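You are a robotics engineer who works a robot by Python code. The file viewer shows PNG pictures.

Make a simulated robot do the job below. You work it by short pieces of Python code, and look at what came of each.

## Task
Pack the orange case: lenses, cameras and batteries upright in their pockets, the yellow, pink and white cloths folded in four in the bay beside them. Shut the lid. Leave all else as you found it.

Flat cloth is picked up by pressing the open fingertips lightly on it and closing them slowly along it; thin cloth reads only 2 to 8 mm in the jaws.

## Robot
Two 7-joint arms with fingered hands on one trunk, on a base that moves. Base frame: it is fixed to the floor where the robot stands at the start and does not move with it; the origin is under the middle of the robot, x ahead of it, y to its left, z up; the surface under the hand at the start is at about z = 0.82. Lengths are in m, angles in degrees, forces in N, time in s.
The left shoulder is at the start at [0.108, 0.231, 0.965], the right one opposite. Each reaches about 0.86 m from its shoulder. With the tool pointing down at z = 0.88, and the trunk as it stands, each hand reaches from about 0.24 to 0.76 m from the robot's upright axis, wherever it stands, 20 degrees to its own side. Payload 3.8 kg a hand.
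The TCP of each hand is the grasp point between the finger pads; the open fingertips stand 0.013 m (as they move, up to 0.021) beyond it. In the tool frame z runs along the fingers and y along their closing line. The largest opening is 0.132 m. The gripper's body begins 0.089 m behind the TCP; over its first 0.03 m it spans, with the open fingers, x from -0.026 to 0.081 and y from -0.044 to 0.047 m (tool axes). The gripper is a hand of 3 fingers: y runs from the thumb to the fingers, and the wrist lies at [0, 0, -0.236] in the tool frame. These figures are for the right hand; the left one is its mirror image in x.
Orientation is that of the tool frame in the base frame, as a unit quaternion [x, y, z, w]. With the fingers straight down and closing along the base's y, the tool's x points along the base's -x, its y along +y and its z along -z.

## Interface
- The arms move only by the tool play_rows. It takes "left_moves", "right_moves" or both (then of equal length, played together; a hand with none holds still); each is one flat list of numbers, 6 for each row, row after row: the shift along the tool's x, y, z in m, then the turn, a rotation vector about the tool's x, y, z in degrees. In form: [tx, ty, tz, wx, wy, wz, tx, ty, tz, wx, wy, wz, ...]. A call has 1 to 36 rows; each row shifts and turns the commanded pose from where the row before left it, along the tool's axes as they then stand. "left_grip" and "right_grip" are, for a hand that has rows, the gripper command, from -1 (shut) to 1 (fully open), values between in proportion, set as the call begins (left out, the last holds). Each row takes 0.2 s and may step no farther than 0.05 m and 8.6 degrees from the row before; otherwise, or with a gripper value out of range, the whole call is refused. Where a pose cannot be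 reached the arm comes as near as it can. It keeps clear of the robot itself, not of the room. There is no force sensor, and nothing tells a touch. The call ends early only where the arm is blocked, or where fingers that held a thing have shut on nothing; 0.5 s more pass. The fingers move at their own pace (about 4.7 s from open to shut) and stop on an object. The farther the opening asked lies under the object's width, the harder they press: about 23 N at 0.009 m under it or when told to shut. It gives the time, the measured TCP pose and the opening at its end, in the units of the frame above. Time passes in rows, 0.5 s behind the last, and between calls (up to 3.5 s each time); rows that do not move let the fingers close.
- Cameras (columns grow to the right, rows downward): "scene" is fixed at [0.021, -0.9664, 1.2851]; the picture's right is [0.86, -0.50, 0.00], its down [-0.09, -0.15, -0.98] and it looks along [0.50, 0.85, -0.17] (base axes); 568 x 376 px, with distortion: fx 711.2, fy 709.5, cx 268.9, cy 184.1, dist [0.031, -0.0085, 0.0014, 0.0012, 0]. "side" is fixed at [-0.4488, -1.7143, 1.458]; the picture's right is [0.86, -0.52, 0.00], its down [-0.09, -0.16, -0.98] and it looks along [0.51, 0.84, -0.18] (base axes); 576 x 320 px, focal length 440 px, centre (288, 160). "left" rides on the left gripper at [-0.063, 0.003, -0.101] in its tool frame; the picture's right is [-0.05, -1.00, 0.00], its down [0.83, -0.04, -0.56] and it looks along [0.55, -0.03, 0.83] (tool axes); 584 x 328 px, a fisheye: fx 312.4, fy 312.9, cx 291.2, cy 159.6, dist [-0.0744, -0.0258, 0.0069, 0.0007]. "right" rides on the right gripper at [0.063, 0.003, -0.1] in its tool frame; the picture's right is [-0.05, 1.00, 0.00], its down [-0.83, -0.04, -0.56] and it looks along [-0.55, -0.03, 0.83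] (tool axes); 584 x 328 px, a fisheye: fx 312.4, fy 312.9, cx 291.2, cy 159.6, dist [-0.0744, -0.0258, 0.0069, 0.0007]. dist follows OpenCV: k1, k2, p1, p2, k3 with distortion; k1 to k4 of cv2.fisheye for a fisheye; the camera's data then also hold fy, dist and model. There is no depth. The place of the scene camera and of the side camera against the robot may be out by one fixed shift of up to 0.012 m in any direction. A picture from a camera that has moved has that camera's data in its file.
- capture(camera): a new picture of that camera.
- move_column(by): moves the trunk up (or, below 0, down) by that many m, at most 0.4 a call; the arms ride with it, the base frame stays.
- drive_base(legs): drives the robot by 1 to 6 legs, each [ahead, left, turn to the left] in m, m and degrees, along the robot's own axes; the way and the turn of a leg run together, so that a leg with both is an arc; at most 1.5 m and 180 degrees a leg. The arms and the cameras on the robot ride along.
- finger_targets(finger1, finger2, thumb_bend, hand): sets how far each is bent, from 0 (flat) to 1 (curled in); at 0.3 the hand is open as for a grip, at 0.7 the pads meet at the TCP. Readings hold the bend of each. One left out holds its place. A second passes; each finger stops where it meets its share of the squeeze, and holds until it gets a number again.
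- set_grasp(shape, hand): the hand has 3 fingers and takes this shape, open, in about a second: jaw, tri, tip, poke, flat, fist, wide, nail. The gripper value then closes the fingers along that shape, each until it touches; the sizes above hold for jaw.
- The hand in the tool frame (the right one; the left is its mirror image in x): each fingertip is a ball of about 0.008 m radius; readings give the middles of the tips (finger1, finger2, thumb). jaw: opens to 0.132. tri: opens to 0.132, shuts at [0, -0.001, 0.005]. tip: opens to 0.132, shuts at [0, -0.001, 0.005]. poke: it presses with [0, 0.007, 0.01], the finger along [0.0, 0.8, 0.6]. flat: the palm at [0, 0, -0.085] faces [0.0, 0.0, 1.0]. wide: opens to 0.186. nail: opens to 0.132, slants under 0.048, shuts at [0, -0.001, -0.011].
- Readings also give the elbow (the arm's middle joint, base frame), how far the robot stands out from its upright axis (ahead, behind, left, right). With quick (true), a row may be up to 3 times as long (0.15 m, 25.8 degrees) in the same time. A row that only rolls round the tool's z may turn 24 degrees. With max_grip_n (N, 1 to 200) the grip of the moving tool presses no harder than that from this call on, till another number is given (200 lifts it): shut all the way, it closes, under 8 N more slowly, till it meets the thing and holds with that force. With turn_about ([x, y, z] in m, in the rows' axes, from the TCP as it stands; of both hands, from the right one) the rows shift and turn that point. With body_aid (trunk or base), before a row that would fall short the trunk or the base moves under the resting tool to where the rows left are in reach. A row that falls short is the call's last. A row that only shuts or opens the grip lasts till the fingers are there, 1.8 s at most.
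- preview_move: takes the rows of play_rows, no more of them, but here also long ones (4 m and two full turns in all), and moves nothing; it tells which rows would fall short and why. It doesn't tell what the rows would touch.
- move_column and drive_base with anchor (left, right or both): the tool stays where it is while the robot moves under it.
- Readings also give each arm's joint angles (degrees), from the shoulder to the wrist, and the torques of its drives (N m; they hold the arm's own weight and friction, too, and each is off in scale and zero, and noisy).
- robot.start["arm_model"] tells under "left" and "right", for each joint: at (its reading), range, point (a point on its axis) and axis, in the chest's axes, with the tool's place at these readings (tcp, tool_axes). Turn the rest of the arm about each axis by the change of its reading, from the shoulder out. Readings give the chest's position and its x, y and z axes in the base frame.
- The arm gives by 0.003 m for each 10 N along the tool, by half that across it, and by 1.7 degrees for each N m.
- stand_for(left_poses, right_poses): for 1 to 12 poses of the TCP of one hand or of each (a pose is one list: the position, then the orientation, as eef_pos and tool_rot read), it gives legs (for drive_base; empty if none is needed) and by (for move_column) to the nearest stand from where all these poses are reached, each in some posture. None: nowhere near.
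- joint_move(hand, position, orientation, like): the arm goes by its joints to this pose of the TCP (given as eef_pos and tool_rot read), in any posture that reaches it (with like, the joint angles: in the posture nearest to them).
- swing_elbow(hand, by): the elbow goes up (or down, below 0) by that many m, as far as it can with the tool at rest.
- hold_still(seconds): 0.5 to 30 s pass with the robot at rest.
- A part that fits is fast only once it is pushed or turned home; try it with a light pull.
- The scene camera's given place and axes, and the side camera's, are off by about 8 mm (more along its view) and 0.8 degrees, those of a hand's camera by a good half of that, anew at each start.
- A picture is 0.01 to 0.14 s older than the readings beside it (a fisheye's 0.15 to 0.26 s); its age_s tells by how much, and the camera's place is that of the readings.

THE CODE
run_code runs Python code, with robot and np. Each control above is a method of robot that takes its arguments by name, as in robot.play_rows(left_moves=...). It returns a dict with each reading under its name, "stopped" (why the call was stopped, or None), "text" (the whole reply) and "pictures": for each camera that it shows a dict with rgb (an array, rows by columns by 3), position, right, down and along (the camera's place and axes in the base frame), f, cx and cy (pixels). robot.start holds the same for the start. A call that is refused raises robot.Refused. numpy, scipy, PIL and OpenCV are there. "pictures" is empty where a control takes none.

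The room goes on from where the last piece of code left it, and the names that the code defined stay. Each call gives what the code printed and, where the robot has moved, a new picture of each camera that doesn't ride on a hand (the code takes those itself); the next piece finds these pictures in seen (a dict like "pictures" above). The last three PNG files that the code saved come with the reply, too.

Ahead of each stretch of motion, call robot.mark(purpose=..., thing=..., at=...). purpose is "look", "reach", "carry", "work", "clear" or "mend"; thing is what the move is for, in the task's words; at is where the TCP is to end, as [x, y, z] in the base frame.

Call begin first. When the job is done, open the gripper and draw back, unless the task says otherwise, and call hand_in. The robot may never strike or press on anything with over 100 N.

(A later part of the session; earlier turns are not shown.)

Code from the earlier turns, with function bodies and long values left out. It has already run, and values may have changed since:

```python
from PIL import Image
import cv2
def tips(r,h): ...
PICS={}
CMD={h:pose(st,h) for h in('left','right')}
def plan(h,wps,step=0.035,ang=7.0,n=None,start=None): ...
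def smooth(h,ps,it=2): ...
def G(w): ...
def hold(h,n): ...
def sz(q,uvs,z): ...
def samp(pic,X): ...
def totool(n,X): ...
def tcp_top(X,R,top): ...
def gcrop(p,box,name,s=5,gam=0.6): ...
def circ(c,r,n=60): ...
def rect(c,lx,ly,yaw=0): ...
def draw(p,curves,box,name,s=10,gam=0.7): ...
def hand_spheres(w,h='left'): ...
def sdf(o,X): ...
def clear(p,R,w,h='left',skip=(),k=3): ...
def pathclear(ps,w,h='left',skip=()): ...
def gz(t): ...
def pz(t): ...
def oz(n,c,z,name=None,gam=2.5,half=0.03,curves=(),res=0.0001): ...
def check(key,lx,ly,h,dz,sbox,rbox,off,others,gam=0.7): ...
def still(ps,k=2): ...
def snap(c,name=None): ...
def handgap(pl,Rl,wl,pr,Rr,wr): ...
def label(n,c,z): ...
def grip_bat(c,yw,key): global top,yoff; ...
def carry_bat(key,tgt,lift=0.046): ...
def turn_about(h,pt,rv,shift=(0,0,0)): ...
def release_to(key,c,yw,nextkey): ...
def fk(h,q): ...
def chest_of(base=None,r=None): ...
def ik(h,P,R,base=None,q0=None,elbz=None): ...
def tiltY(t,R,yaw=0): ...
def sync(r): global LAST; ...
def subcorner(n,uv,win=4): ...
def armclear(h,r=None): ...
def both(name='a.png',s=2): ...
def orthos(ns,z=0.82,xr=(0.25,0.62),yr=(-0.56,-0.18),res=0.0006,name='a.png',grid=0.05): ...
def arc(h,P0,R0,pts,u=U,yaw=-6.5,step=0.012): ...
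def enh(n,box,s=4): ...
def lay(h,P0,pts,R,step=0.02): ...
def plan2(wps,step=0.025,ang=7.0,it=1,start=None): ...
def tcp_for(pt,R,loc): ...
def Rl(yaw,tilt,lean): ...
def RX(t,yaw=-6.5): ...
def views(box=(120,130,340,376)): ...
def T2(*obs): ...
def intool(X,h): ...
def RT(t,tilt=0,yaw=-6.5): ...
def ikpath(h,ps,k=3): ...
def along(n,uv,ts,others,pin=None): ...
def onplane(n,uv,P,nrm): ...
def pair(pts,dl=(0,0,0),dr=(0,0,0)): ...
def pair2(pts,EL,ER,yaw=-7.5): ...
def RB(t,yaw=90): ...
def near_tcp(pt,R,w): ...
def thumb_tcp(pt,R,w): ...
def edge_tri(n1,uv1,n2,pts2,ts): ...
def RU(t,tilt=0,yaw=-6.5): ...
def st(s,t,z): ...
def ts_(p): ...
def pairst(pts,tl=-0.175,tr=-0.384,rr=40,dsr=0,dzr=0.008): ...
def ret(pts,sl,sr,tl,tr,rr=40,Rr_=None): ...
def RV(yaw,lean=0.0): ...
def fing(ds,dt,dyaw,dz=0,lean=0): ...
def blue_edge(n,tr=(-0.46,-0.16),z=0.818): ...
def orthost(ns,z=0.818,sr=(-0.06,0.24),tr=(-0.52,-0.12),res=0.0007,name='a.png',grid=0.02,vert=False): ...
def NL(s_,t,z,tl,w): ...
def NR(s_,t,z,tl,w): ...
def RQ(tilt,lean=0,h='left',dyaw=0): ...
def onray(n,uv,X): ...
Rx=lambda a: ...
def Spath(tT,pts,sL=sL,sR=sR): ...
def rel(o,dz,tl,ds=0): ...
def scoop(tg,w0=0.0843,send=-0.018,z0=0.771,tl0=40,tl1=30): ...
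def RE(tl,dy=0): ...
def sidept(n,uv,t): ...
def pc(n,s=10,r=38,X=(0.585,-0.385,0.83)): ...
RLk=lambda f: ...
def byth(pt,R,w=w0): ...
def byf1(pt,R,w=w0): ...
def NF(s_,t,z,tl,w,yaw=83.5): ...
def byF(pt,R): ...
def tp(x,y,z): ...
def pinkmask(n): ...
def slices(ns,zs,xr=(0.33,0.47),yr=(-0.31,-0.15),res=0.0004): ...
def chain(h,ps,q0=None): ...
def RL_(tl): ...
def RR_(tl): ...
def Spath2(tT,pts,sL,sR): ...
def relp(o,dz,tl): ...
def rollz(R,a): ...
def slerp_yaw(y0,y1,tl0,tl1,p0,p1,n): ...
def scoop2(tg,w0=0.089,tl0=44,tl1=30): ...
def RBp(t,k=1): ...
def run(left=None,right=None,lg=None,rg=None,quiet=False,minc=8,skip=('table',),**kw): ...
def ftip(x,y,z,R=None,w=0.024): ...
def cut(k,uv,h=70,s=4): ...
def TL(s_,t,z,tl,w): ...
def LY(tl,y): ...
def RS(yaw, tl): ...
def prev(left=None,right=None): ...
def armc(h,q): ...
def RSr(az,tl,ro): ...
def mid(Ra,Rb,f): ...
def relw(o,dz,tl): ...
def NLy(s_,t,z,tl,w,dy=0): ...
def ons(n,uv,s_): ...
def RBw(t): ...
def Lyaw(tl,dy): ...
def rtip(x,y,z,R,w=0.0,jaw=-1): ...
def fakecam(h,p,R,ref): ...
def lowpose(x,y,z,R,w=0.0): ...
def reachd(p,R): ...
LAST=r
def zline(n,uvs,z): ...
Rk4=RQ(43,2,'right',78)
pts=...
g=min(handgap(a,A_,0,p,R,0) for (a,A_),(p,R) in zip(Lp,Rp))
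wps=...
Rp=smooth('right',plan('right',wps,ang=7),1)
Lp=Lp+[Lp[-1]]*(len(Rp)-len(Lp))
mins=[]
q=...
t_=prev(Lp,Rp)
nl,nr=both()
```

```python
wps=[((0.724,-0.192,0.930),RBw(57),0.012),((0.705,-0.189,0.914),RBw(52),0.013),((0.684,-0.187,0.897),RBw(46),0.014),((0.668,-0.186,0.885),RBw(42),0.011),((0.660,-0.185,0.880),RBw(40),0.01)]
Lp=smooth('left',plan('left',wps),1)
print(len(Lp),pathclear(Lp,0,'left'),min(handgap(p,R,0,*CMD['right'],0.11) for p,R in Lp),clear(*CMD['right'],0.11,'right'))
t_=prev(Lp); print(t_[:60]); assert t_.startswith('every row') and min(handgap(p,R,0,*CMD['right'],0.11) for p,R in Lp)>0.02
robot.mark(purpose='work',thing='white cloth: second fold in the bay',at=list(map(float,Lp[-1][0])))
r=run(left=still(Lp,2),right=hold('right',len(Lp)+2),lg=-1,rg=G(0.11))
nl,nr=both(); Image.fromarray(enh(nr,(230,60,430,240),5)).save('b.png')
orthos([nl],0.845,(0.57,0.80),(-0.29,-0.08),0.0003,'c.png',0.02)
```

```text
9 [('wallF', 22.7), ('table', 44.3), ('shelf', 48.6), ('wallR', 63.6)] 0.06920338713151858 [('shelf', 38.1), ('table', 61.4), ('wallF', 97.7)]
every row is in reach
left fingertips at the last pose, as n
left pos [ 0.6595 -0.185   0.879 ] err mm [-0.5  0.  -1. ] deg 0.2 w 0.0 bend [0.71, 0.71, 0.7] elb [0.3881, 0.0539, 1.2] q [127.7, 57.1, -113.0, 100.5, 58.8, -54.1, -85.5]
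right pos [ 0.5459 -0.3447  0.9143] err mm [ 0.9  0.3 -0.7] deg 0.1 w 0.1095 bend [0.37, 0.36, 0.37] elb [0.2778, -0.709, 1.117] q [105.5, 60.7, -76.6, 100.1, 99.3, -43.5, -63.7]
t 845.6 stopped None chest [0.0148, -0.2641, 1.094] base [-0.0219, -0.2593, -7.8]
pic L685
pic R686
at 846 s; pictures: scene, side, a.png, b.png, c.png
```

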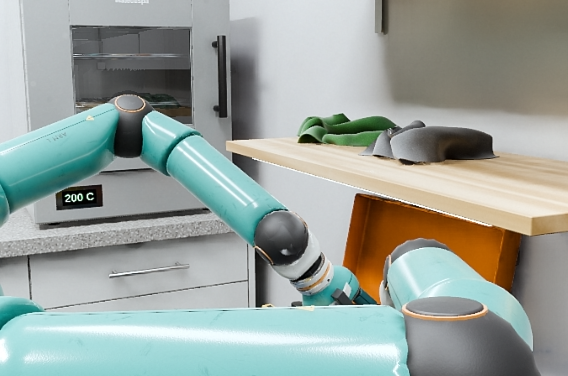

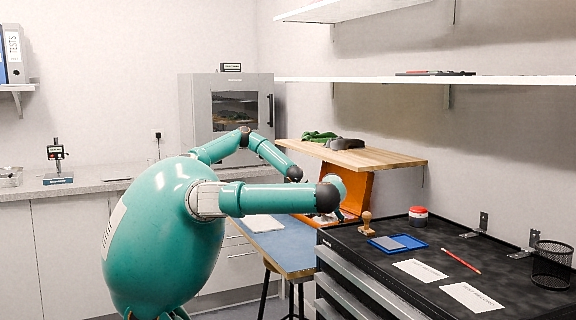

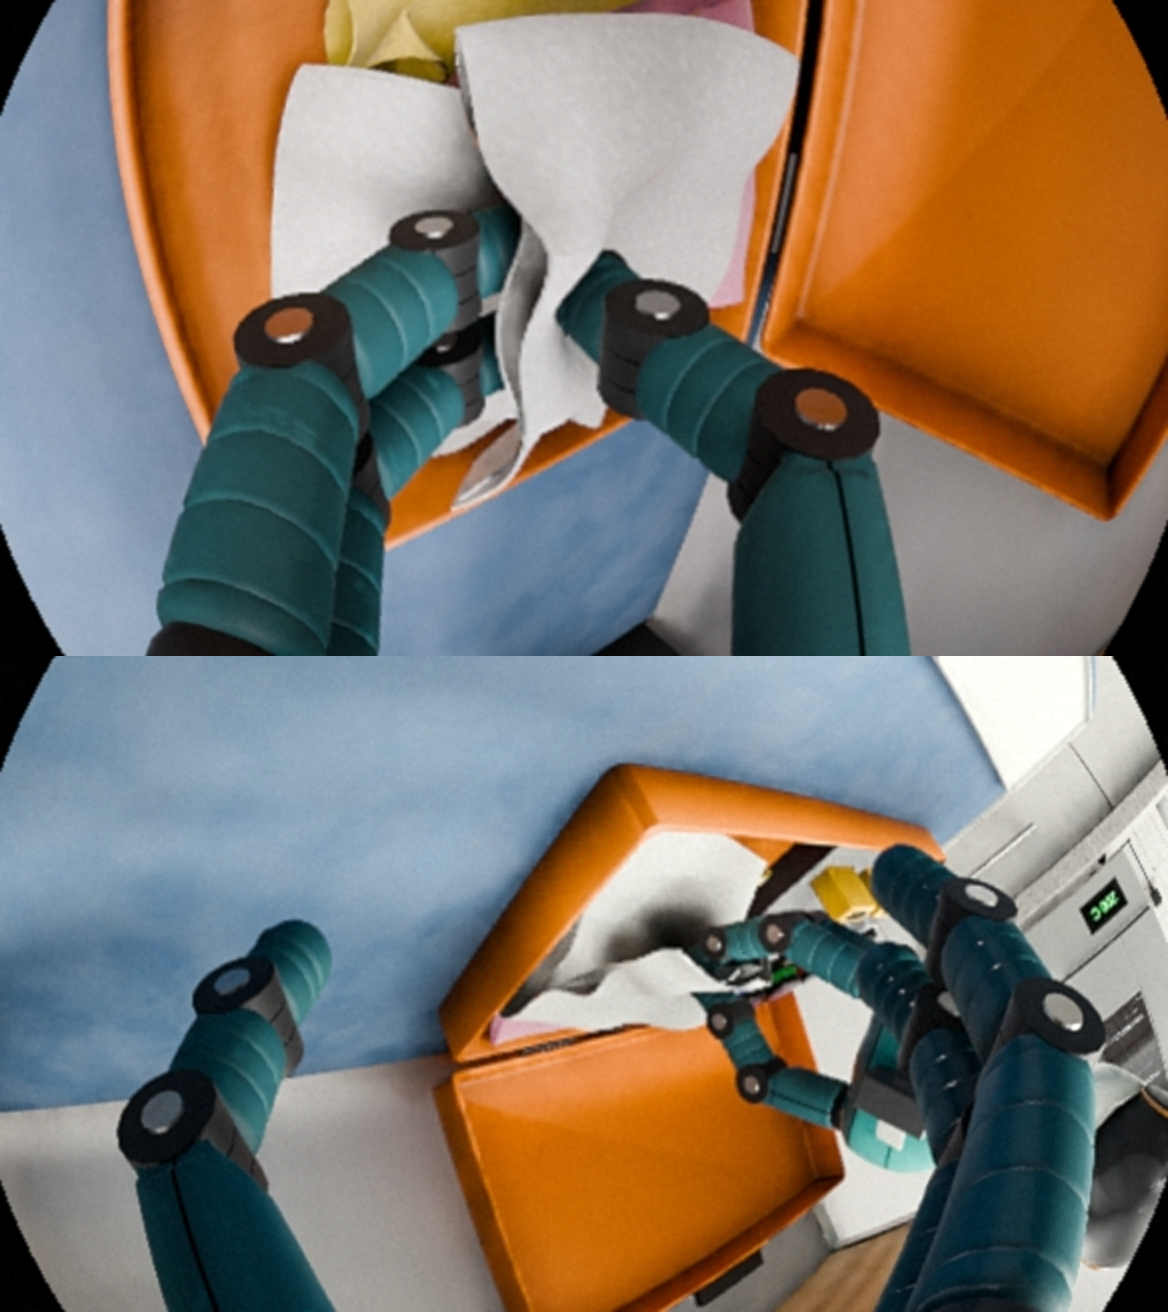

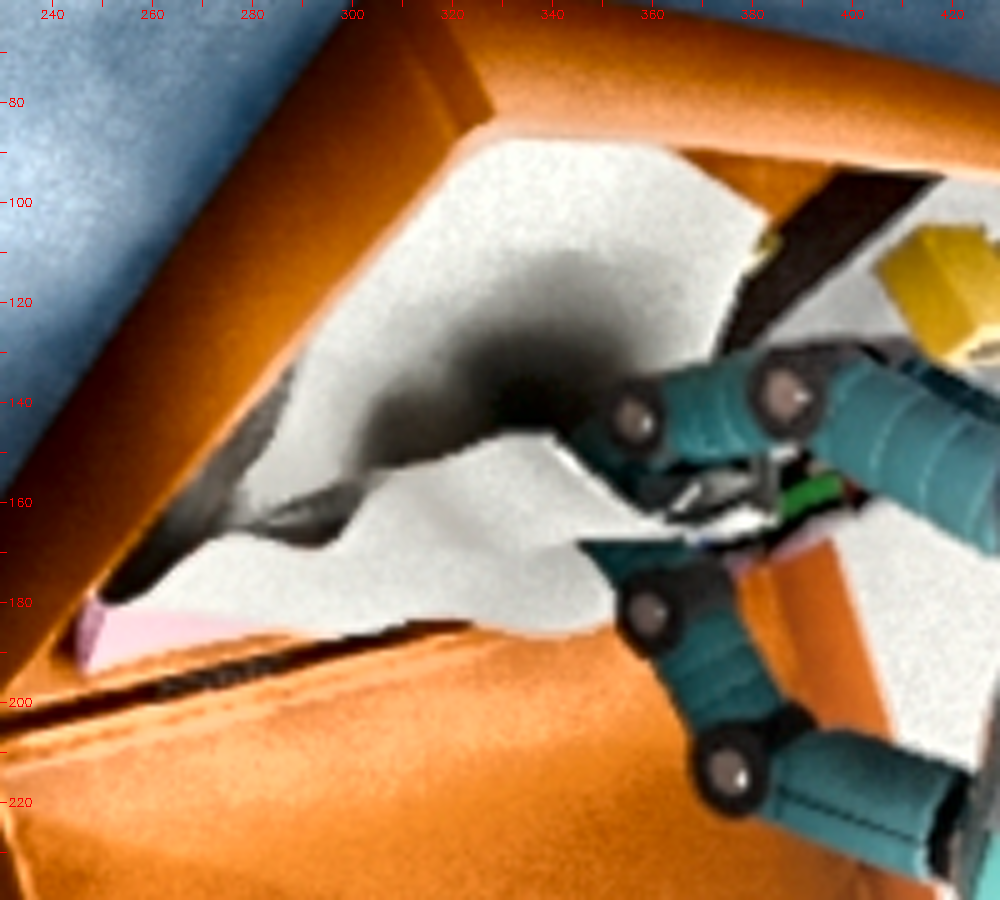

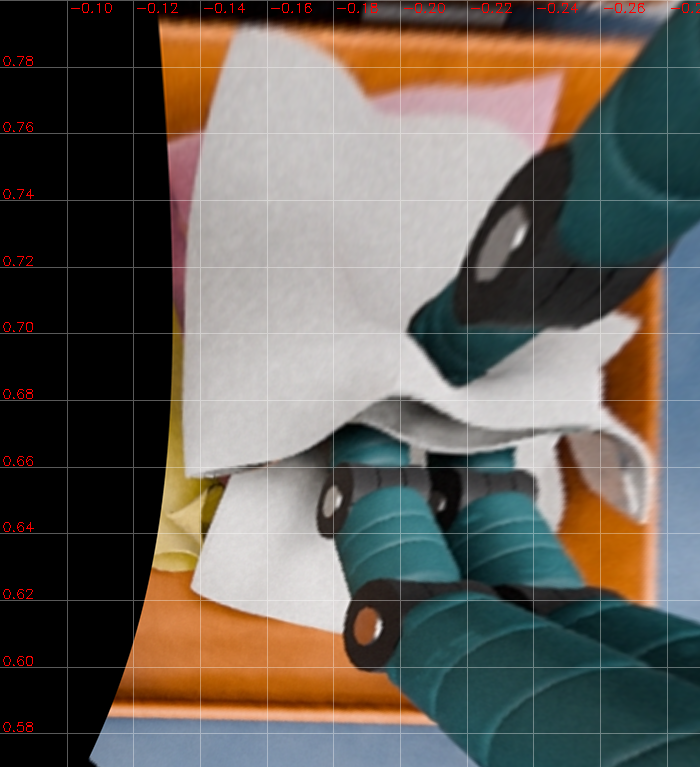

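```python
import inspect, linecache
a=snap('left'); b=snap('right'); c=snap('scene')
Image.fromarray(np.vstack([cv2.resize(PICS[a]['rgb'].astype(np.uint8),None,fx=2,fy=2,interpolation=cv2.INTER_CUBIC),cv2.resize(PICS[b]['rgb'].astype(np.uint8),None,fx=2,fy=2,interpolation=cv2.INTER_CUBIC)])).save('a.png')
orthos([a,b],z=0.85,xr=(0.56,0.82),yr=(-0.31,-0.07),res=0.0004,name='b.png',grid=0.02)
Image.fromarray(cv2.resize(PICS[c]['rgb'].astype(np.uint8),None,fx=2,fy=2,interpolation=cv2.INTER_CUBIC)).save('c.png')
print(CMD['left'][0],CMD['right'][0],LAST['left_grip_width'])
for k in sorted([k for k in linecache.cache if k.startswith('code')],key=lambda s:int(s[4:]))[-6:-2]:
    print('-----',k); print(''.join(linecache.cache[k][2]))
```

```text
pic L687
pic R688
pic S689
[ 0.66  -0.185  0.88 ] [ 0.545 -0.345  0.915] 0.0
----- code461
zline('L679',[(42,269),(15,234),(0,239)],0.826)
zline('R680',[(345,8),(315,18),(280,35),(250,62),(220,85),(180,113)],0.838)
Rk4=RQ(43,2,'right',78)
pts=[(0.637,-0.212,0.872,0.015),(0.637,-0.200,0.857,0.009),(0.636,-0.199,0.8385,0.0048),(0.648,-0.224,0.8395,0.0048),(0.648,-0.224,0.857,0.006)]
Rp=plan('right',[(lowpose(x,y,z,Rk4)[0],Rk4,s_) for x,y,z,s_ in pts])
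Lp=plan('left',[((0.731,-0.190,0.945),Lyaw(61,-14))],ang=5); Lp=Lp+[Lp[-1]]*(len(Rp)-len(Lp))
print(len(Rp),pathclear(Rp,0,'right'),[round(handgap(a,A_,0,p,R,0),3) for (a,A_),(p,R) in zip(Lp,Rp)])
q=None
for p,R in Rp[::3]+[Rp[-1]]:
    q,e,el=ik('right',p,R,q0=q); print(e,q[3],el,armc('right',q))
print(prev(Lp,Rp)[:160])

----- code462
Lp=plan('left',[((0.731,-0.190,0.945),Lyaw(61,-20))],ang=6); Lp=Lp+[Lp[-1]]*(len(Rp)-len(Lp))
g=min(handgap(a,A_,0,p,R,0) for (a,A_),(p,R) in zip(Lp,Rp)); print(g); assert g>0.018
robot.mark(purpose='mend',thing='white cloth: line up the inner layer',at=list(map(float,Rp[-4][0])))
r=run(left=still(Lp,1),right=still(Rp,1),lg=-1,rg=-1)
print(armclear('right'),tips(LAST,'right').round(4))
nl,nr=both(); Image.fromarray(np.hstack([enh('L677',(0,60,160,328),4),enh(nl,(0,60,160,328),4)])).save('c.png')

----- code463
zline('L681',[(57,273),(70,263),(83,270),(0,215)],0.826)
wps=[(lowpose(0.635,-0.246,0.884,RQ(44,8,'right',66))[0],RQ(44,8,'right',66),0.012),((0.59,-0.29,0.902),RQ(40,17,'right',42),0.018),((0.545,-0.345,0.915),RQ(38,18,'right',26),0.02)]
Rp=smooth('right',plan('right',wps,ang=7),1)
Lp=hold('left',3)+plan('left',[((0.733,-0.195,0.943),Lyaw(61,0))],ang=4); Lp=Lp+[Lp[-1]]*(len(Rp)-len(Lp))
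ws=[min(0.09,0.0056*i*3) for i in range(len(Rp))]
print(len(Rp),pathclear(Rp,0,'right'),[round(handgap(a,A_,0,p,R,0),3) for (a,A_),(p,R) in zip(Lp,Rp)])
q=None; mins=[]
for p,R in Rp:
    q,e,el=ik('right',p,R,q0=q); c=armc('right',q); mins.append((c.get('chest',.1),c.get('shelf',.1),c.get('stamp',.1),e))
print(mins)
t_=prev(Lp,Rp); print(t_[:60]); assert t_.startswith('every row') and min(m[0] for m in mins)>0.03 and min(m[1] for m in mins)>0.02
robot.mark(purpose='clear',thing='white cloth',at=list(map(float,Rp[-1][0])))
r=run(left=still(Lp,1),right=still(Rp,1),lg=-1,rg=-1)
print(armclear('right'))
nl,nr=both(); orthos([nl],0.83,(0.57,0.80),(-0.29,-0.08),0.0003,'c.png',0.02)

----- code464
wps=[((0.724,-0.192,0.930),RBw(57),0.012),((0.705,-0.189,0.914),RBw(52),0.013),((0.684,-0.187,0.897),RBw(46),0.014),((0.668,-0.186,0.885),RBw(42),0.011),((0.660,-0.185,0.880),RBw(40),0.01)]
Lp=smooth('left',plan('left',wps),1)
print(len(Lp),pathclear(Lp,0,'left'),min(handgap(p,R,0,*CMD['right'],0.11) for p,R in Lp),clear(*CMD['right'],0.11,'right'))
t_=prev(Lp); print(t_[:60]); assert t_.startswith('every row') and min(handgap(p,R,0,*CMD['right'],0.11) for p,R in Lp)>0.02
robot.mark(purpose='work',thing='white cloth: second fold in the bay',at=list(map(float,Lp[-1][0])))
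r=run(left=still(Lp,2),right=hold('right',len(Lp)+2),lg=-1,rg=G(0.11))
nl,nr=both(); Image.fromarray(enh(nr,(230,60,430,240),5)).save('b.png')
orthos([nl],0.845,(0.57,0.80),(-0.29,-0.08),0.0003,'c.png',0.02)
at 846 s; pictures: a.png, b.png, c.png
```

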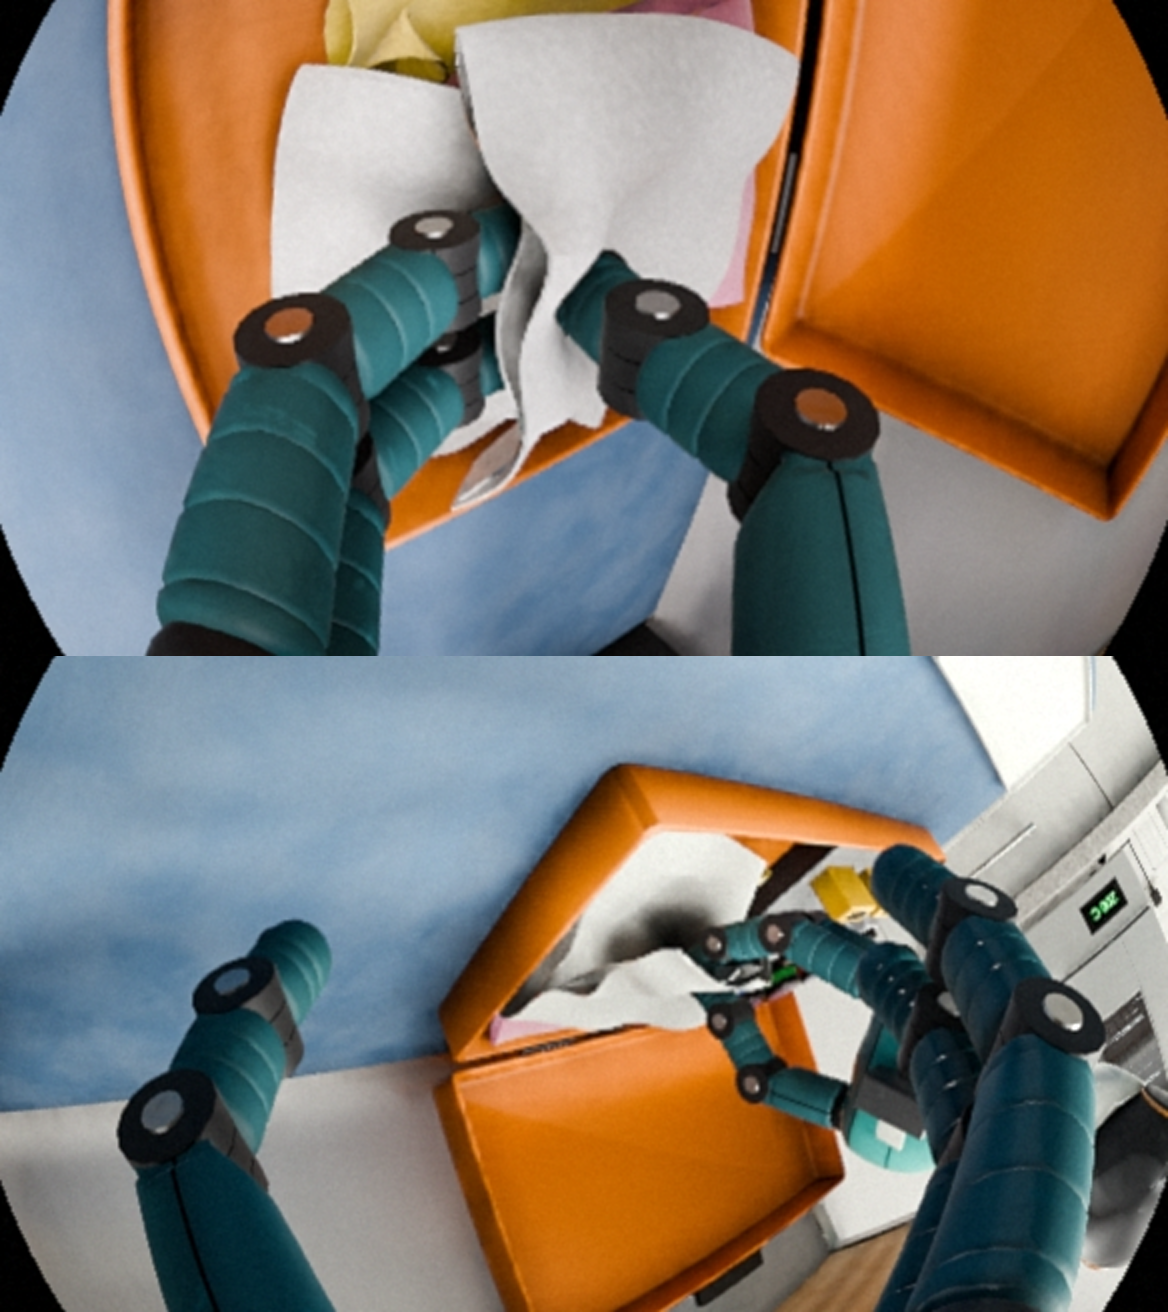

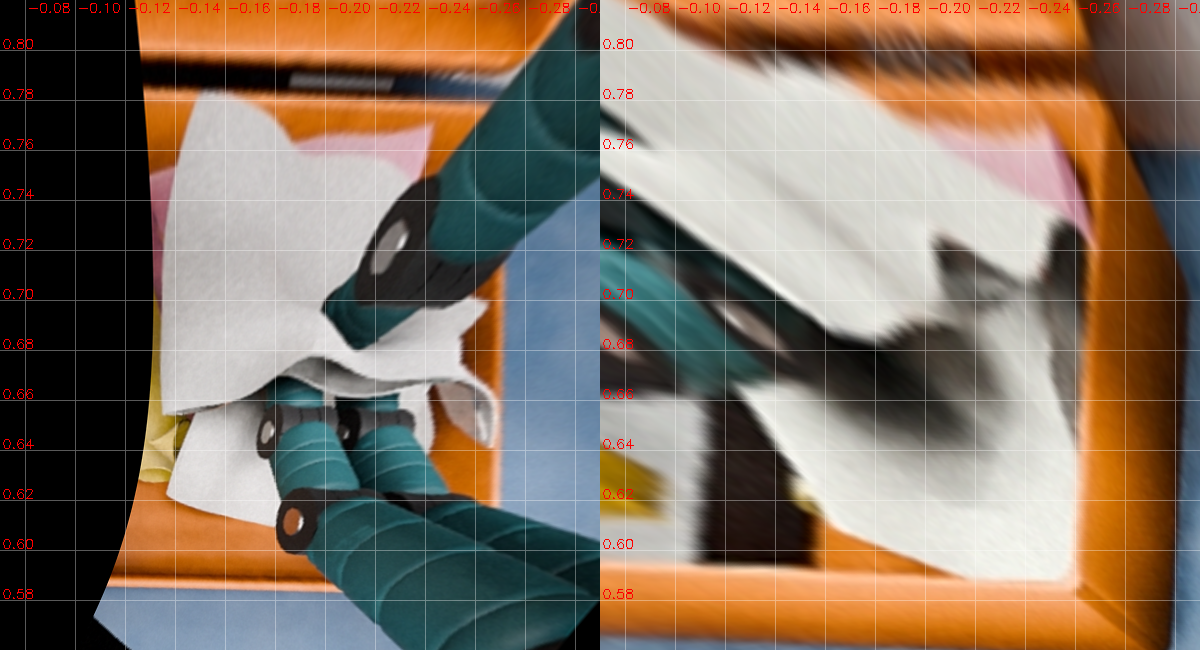

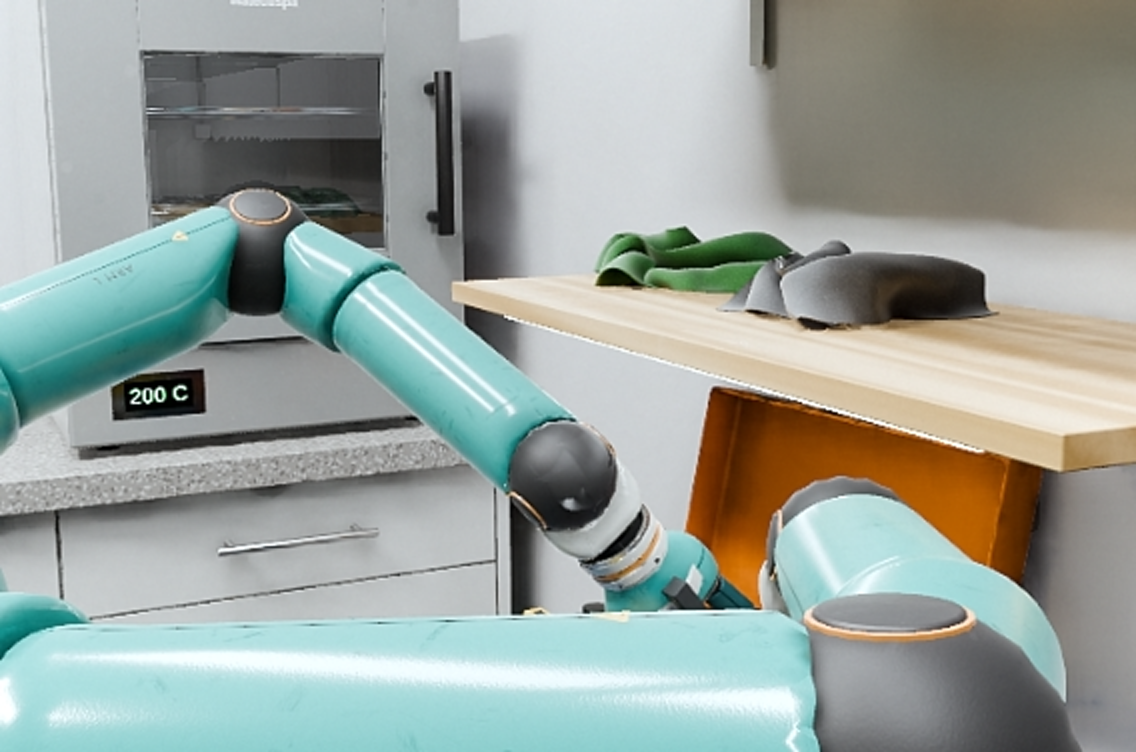

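```python
Lp=plan('left',[((0.647,-0.183,0.878),RBw(38),0.005)])
print(len(Lp),pathclear(Lp,0.024,'left'),min(handgap(p,R,0.024,*CMD['right'],0.11) for p,R in Lp))
t_=prev(Lp); print(t_[:60]); assert t_.startswith('every row')
robot.mark(purpose='work',thing='white cloth: second fold in the bay',at=list(map(float,Lp[-1][0])))
r=run(left=still(Lp,2),lg=-1)
a=snap('left'); b=snap('right')
Image.fromarray(np.vstack([cv2.resize(PICS[a]['rgb'].astype(np.uint8),None,fx=2,fy=2,interpolation=cv2.INTER_CUBIC),cv2.resize(PICS[b]['rgb'].astype(np.uint8),None,fx=2,fy=2,interpolation=cv2.INTER_CUBIC)])).save('a.png')
orthos([a],z=0.85,xr=(0.56,0.82),yr=(-0.31,-0.07),res=0.0003,name='b.png',grid=0.02)
Image.fromarray(enh(b,(230,60,430,240),5)).save('c.png')
```

```text
3 [('wallF', 10.8), ('table', 35.7), ('shelf', 57.7), ('wallR', 63.4)] 0.06435322641597721
every row is in reach
left fingertips at the last pose, as n
left pos [ 0.6466 -0.1826  0.8775] err mm [-0.4  0.4 -0.5] deg 0.3 w 0.0 bend [0.71, 0.71, 0.7] elb [0.386, 0.0581, 1.2021] q [128.1, 58.0, -112.9, 102.4, 60.7, -54.9, -86.1]
t 846.7 stopped None chest [0.0147, -0.2641, 1.094] base [-0.0219, -0.2593, -7.8]
pic L690
pic R691
at 847 s; pictures: scene, side, a.png, b.png, c.png
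```

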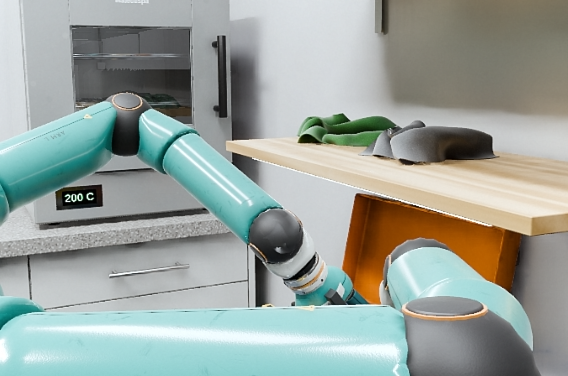

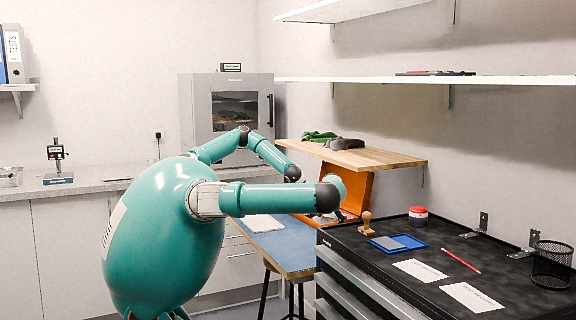

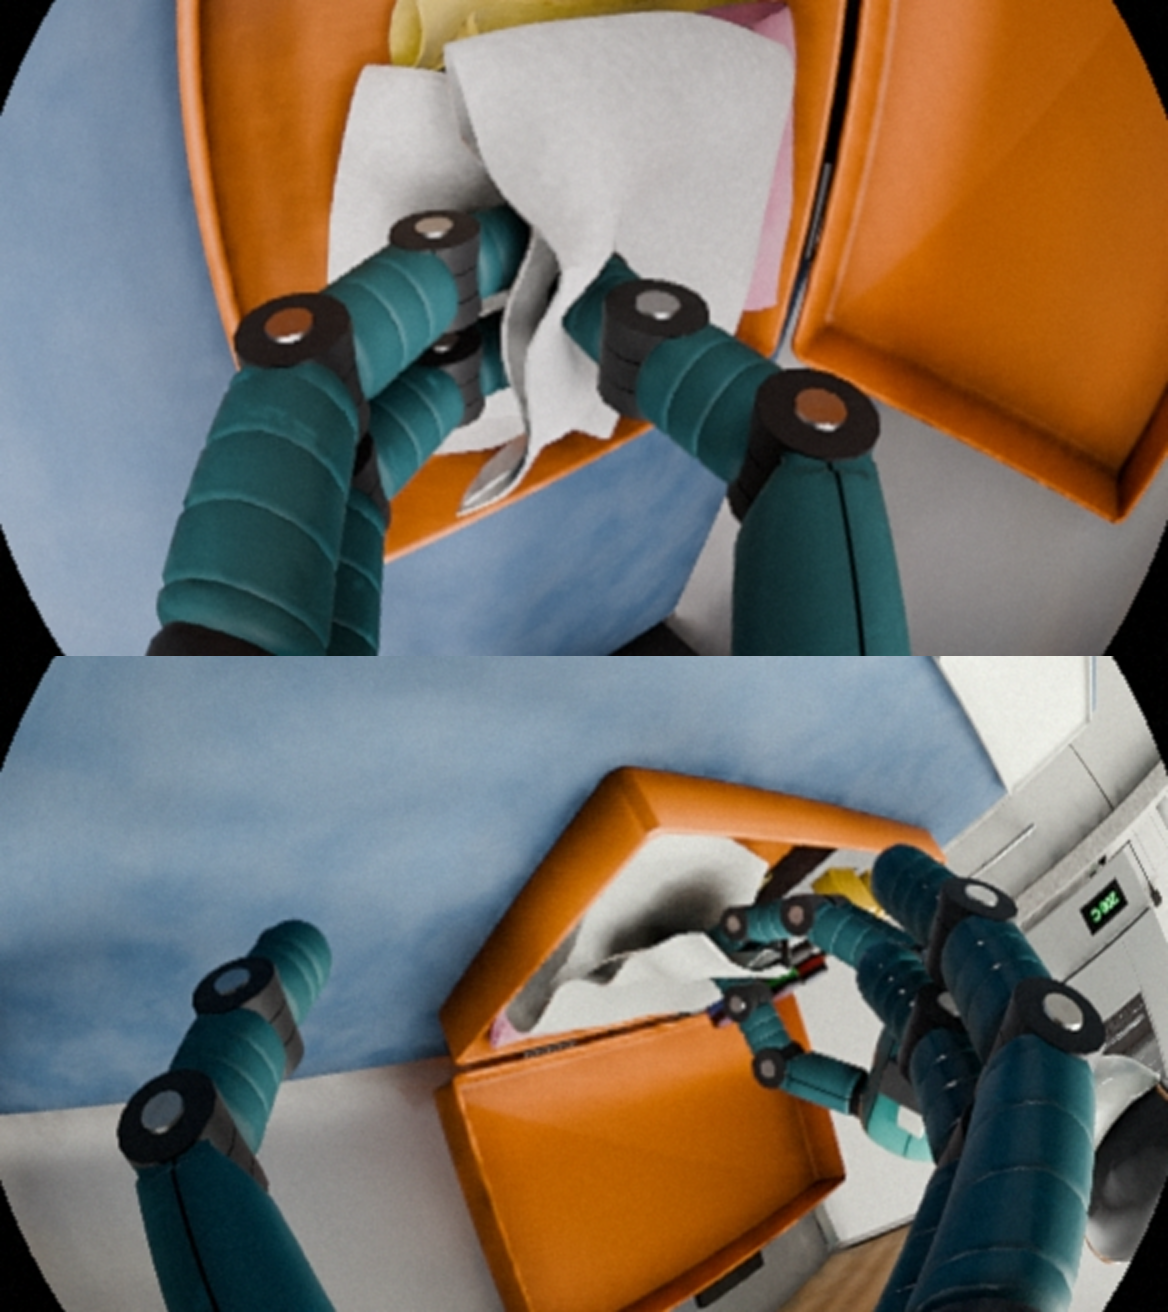

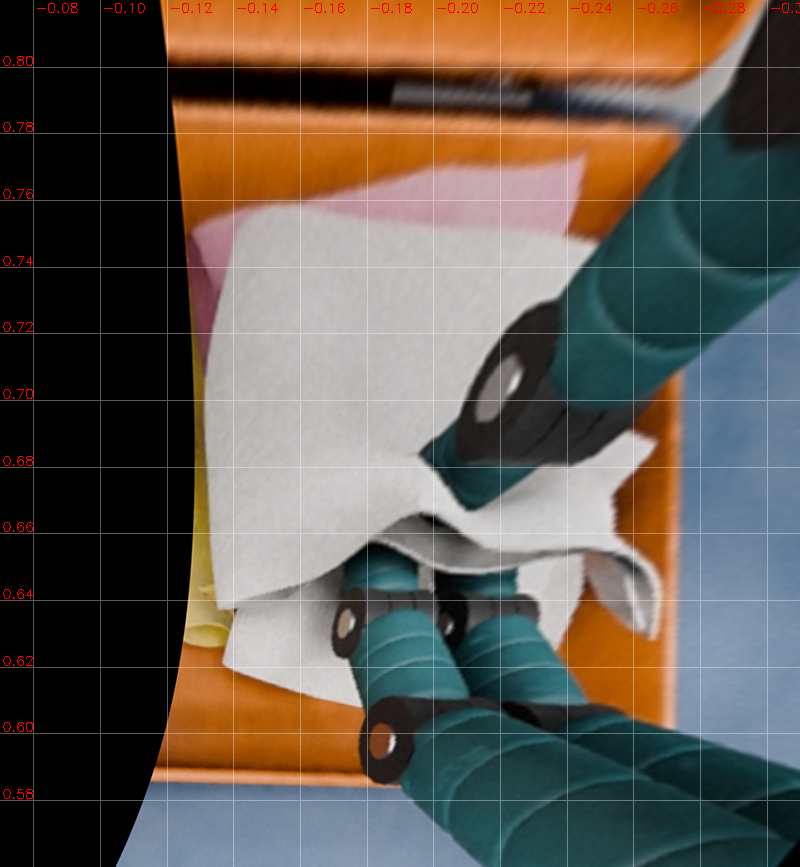

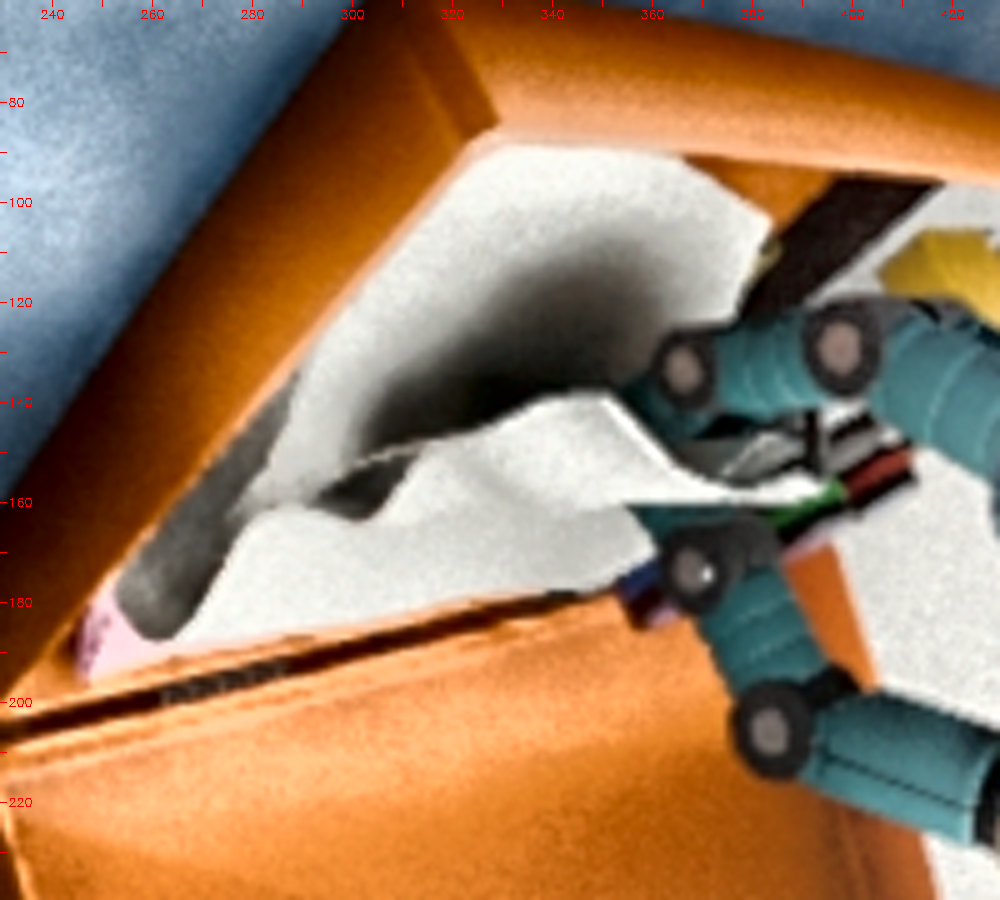

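```python
wps=[((0.636,-0.183,0.880),RBw(35),0.011),((0.617,-0.183,0.889),RBw(32),0.02),((0.597,-0.182,0.912),RBw(31),0.016),((0.585,-0.165,0.950),RB(33,93),0.022),((0.60,-0.14,0.975),RB(36,96),0.02)]
Lp=hold('left',4)+plan('left',wps)
print(len(Lp),[clear(p,R,0.024,'left',('table',),1)[0] for p,R in Lp[4:]],min(handgap(p,R,0.024,*CMD['right'],0.11) for p,R in Lp))
t_=prev(Lp); print(t_[:200])
```

```text
14 [('wallF', 9.6), ('wallF', 8.1), ('wallF', 10.4), ('wallF', 13.1), ('wallF', 22.0), ('wallF', 33.5), ('wallF', 52.6), ('shelf', 50.4), ('shelf', 39.8), ('shelf', 29.5)] 0.060239845097195065
every row is in reach
left fingertips at the last pose, as now bent (base frame): [[0.597, -0.128, 0.965], [0.599, -0.152, 0.967], [0.607, -0.139, 0.974]]
at 847 s; pictures: scene, side
```

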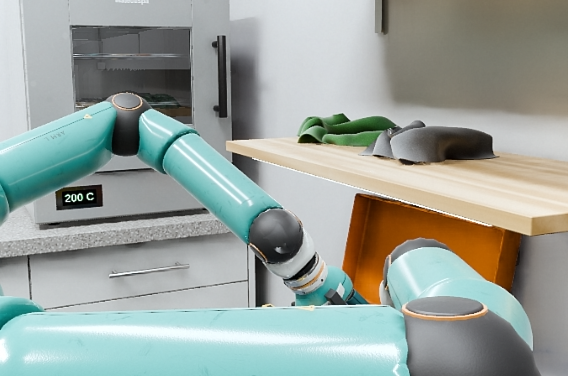

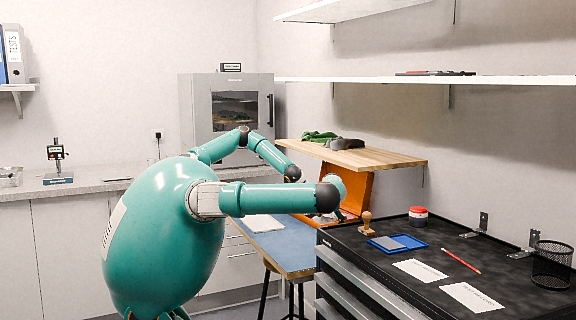

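```python
Lp=hold('left',4)+plan('left',wps[:3])
robot.mark(purpose='clear',thing='white cloth',at=list(map(float,Lp[-1][0])))
r=run(left=still(Lp,2),lg=G(0.024))
a=snap('left'); b=snap('right')
Image.fromarray(np.vstack([cv2.resize(PICS[a]['rgb'].astype(np.uint8),None,fx=2,fy=2,interpolation=cv2.INTER_CUBIC),cv2.resize(PICS[b]['rgb'].astype(np.uint8),None,fx=2,fy=2,interpolation=cv2.INTER_CUBIC)])).save('a.png')
orthos([a],z=0.85,xr=(0.56,0.82),yr=(-0.31,-0.07),res=0.0003,name='b.png',grid=0.02)
Image.fromarray(enh(b,(230,60,430,240),5)).save('c.png')
```

```text
left pos [ 0.5965 -0.1818  0.9116] err mm [-0.5  0.2 -0.4] deg 0.2 w 0.025 bend [0.62, 0.63, 0.62] elb [0.3691, 0.076, 1.2292] q [133.5, 62.5, -110.3, 109.1, 73.5, -60.0, -91.9]
t 849.9 stopped None chest [0.0148, -0.2641, 1.094] base [-0.0219, -0.2593, -7.8]
pic L692
pic R693
at 850 s; pictures: scene, side, a.png, b.png, c.png
```

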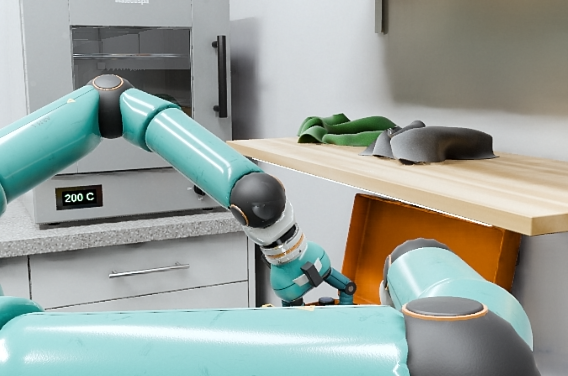

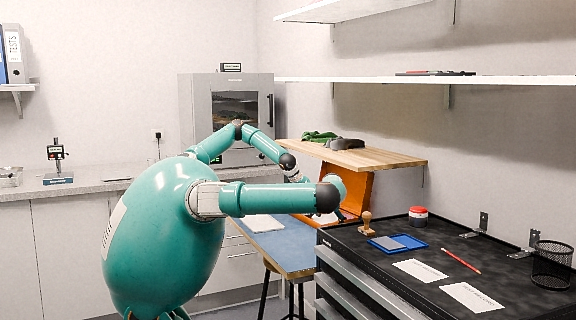

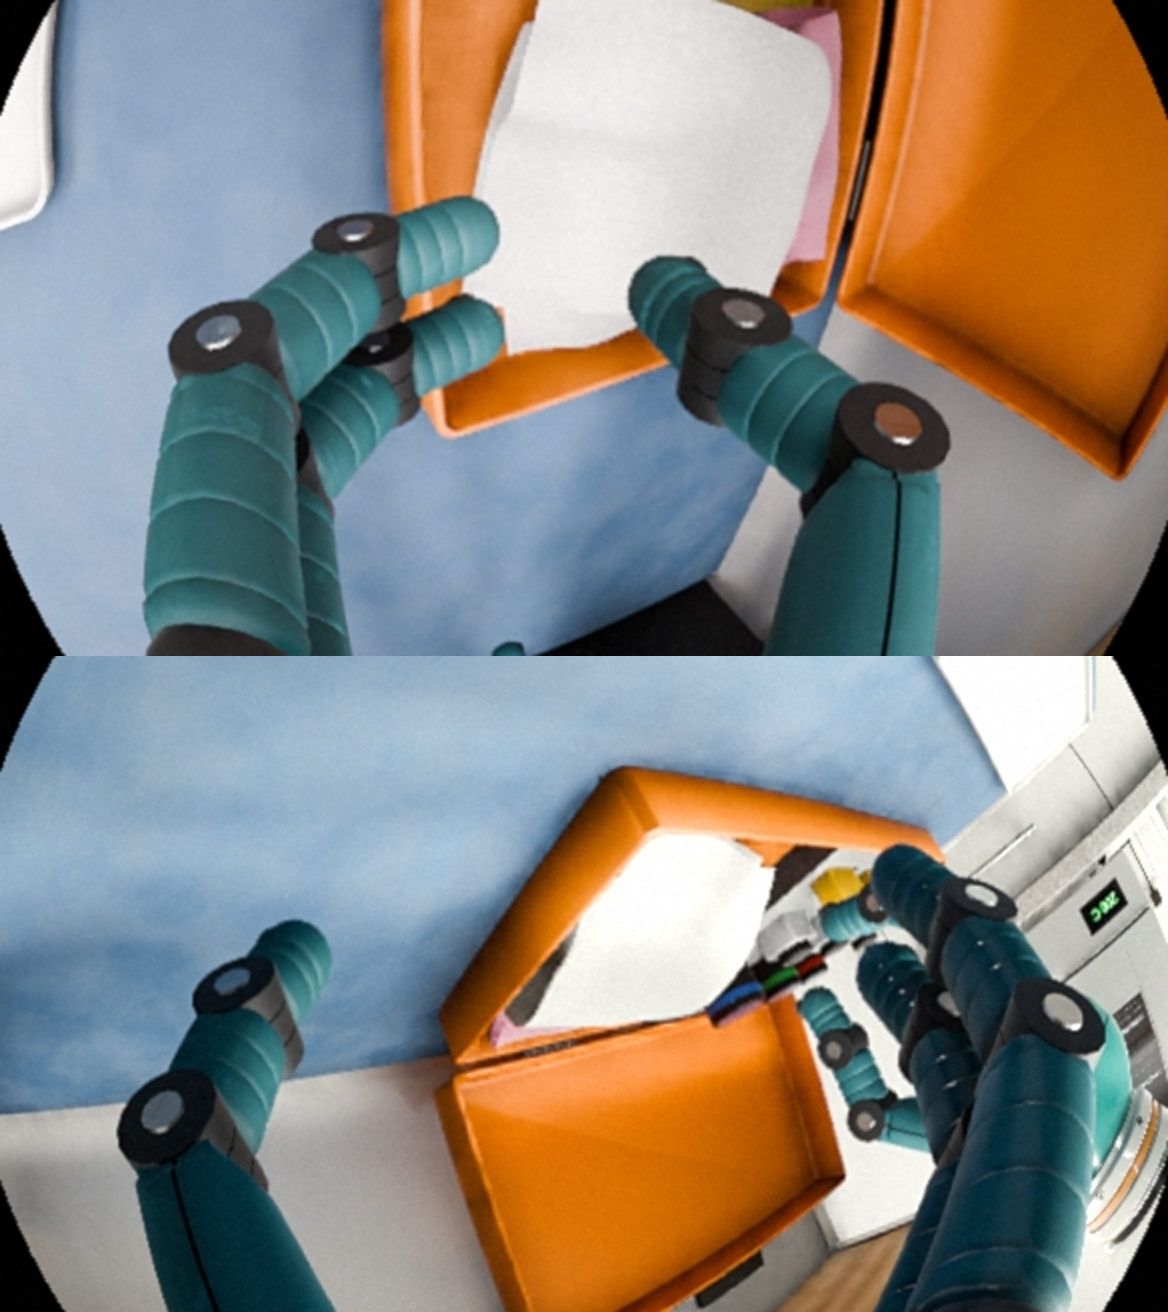

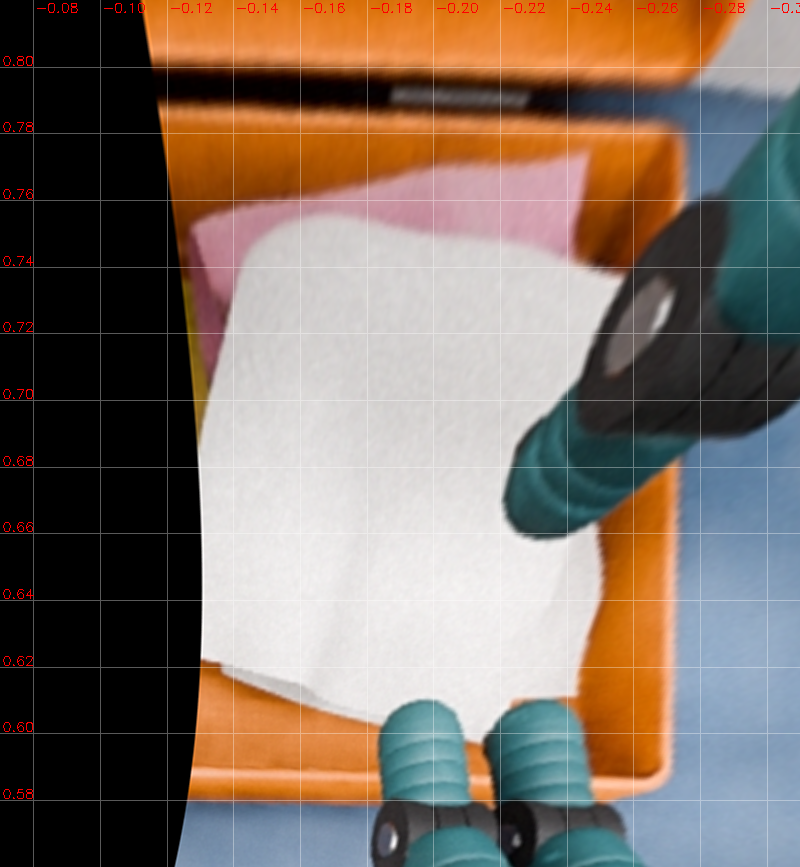

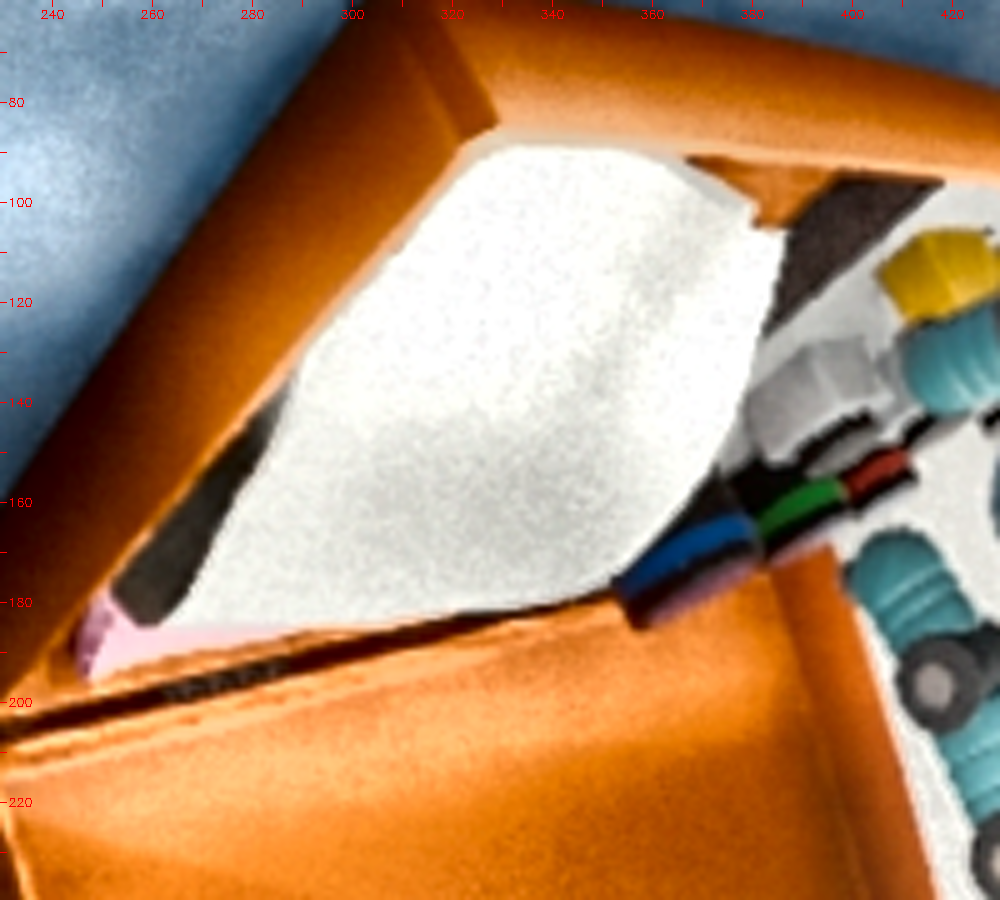

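```python
def big(n,s=2): return cv2.resize(PICS[n]['rgb'].astype(np.uint8),None,fx=s,fy=s,interpolation=cv2.INTER_CUBIC)
ims=[n for n in ['R585','R587','R589','L644','L653','L661'] if n in PICS]
for n in ims: print(n,np.round(PICS[n]['position'],3),np.round(PICS[n]['along'],2))
Image.fromarray(np.vstack([np.hstack([big(ims[i],1.5),big(ims[i+1],1.5)]) for i in (0,2,4)])).save('a.png')
Image.fromarray(enh('R693',(200,160,440,328),5)).save('b.png')
```

```text
R585 [ 0.325 -0.507  1.088] [ 0.94  0.29 -0.2 ]
R587 [ 0.367 -0.479  1.103] [ 0.97  0.14 -0.18]
R589 [ 0.366 -0.479  1.103] [ 0.97  0.14 -0.18]
L644 [ 0.565 -0.121  1.06 ] [ 0.79 -0.57 -0.21]
L653 [ 0.559 -0.122  1.003] [ 0.68 -0.57 -0.47]
L661 [ 0.641 -0.121  0.99 ] [ 0.73 -0.57 -0.38]
at 850 s; pictures: a.png, b.png
```

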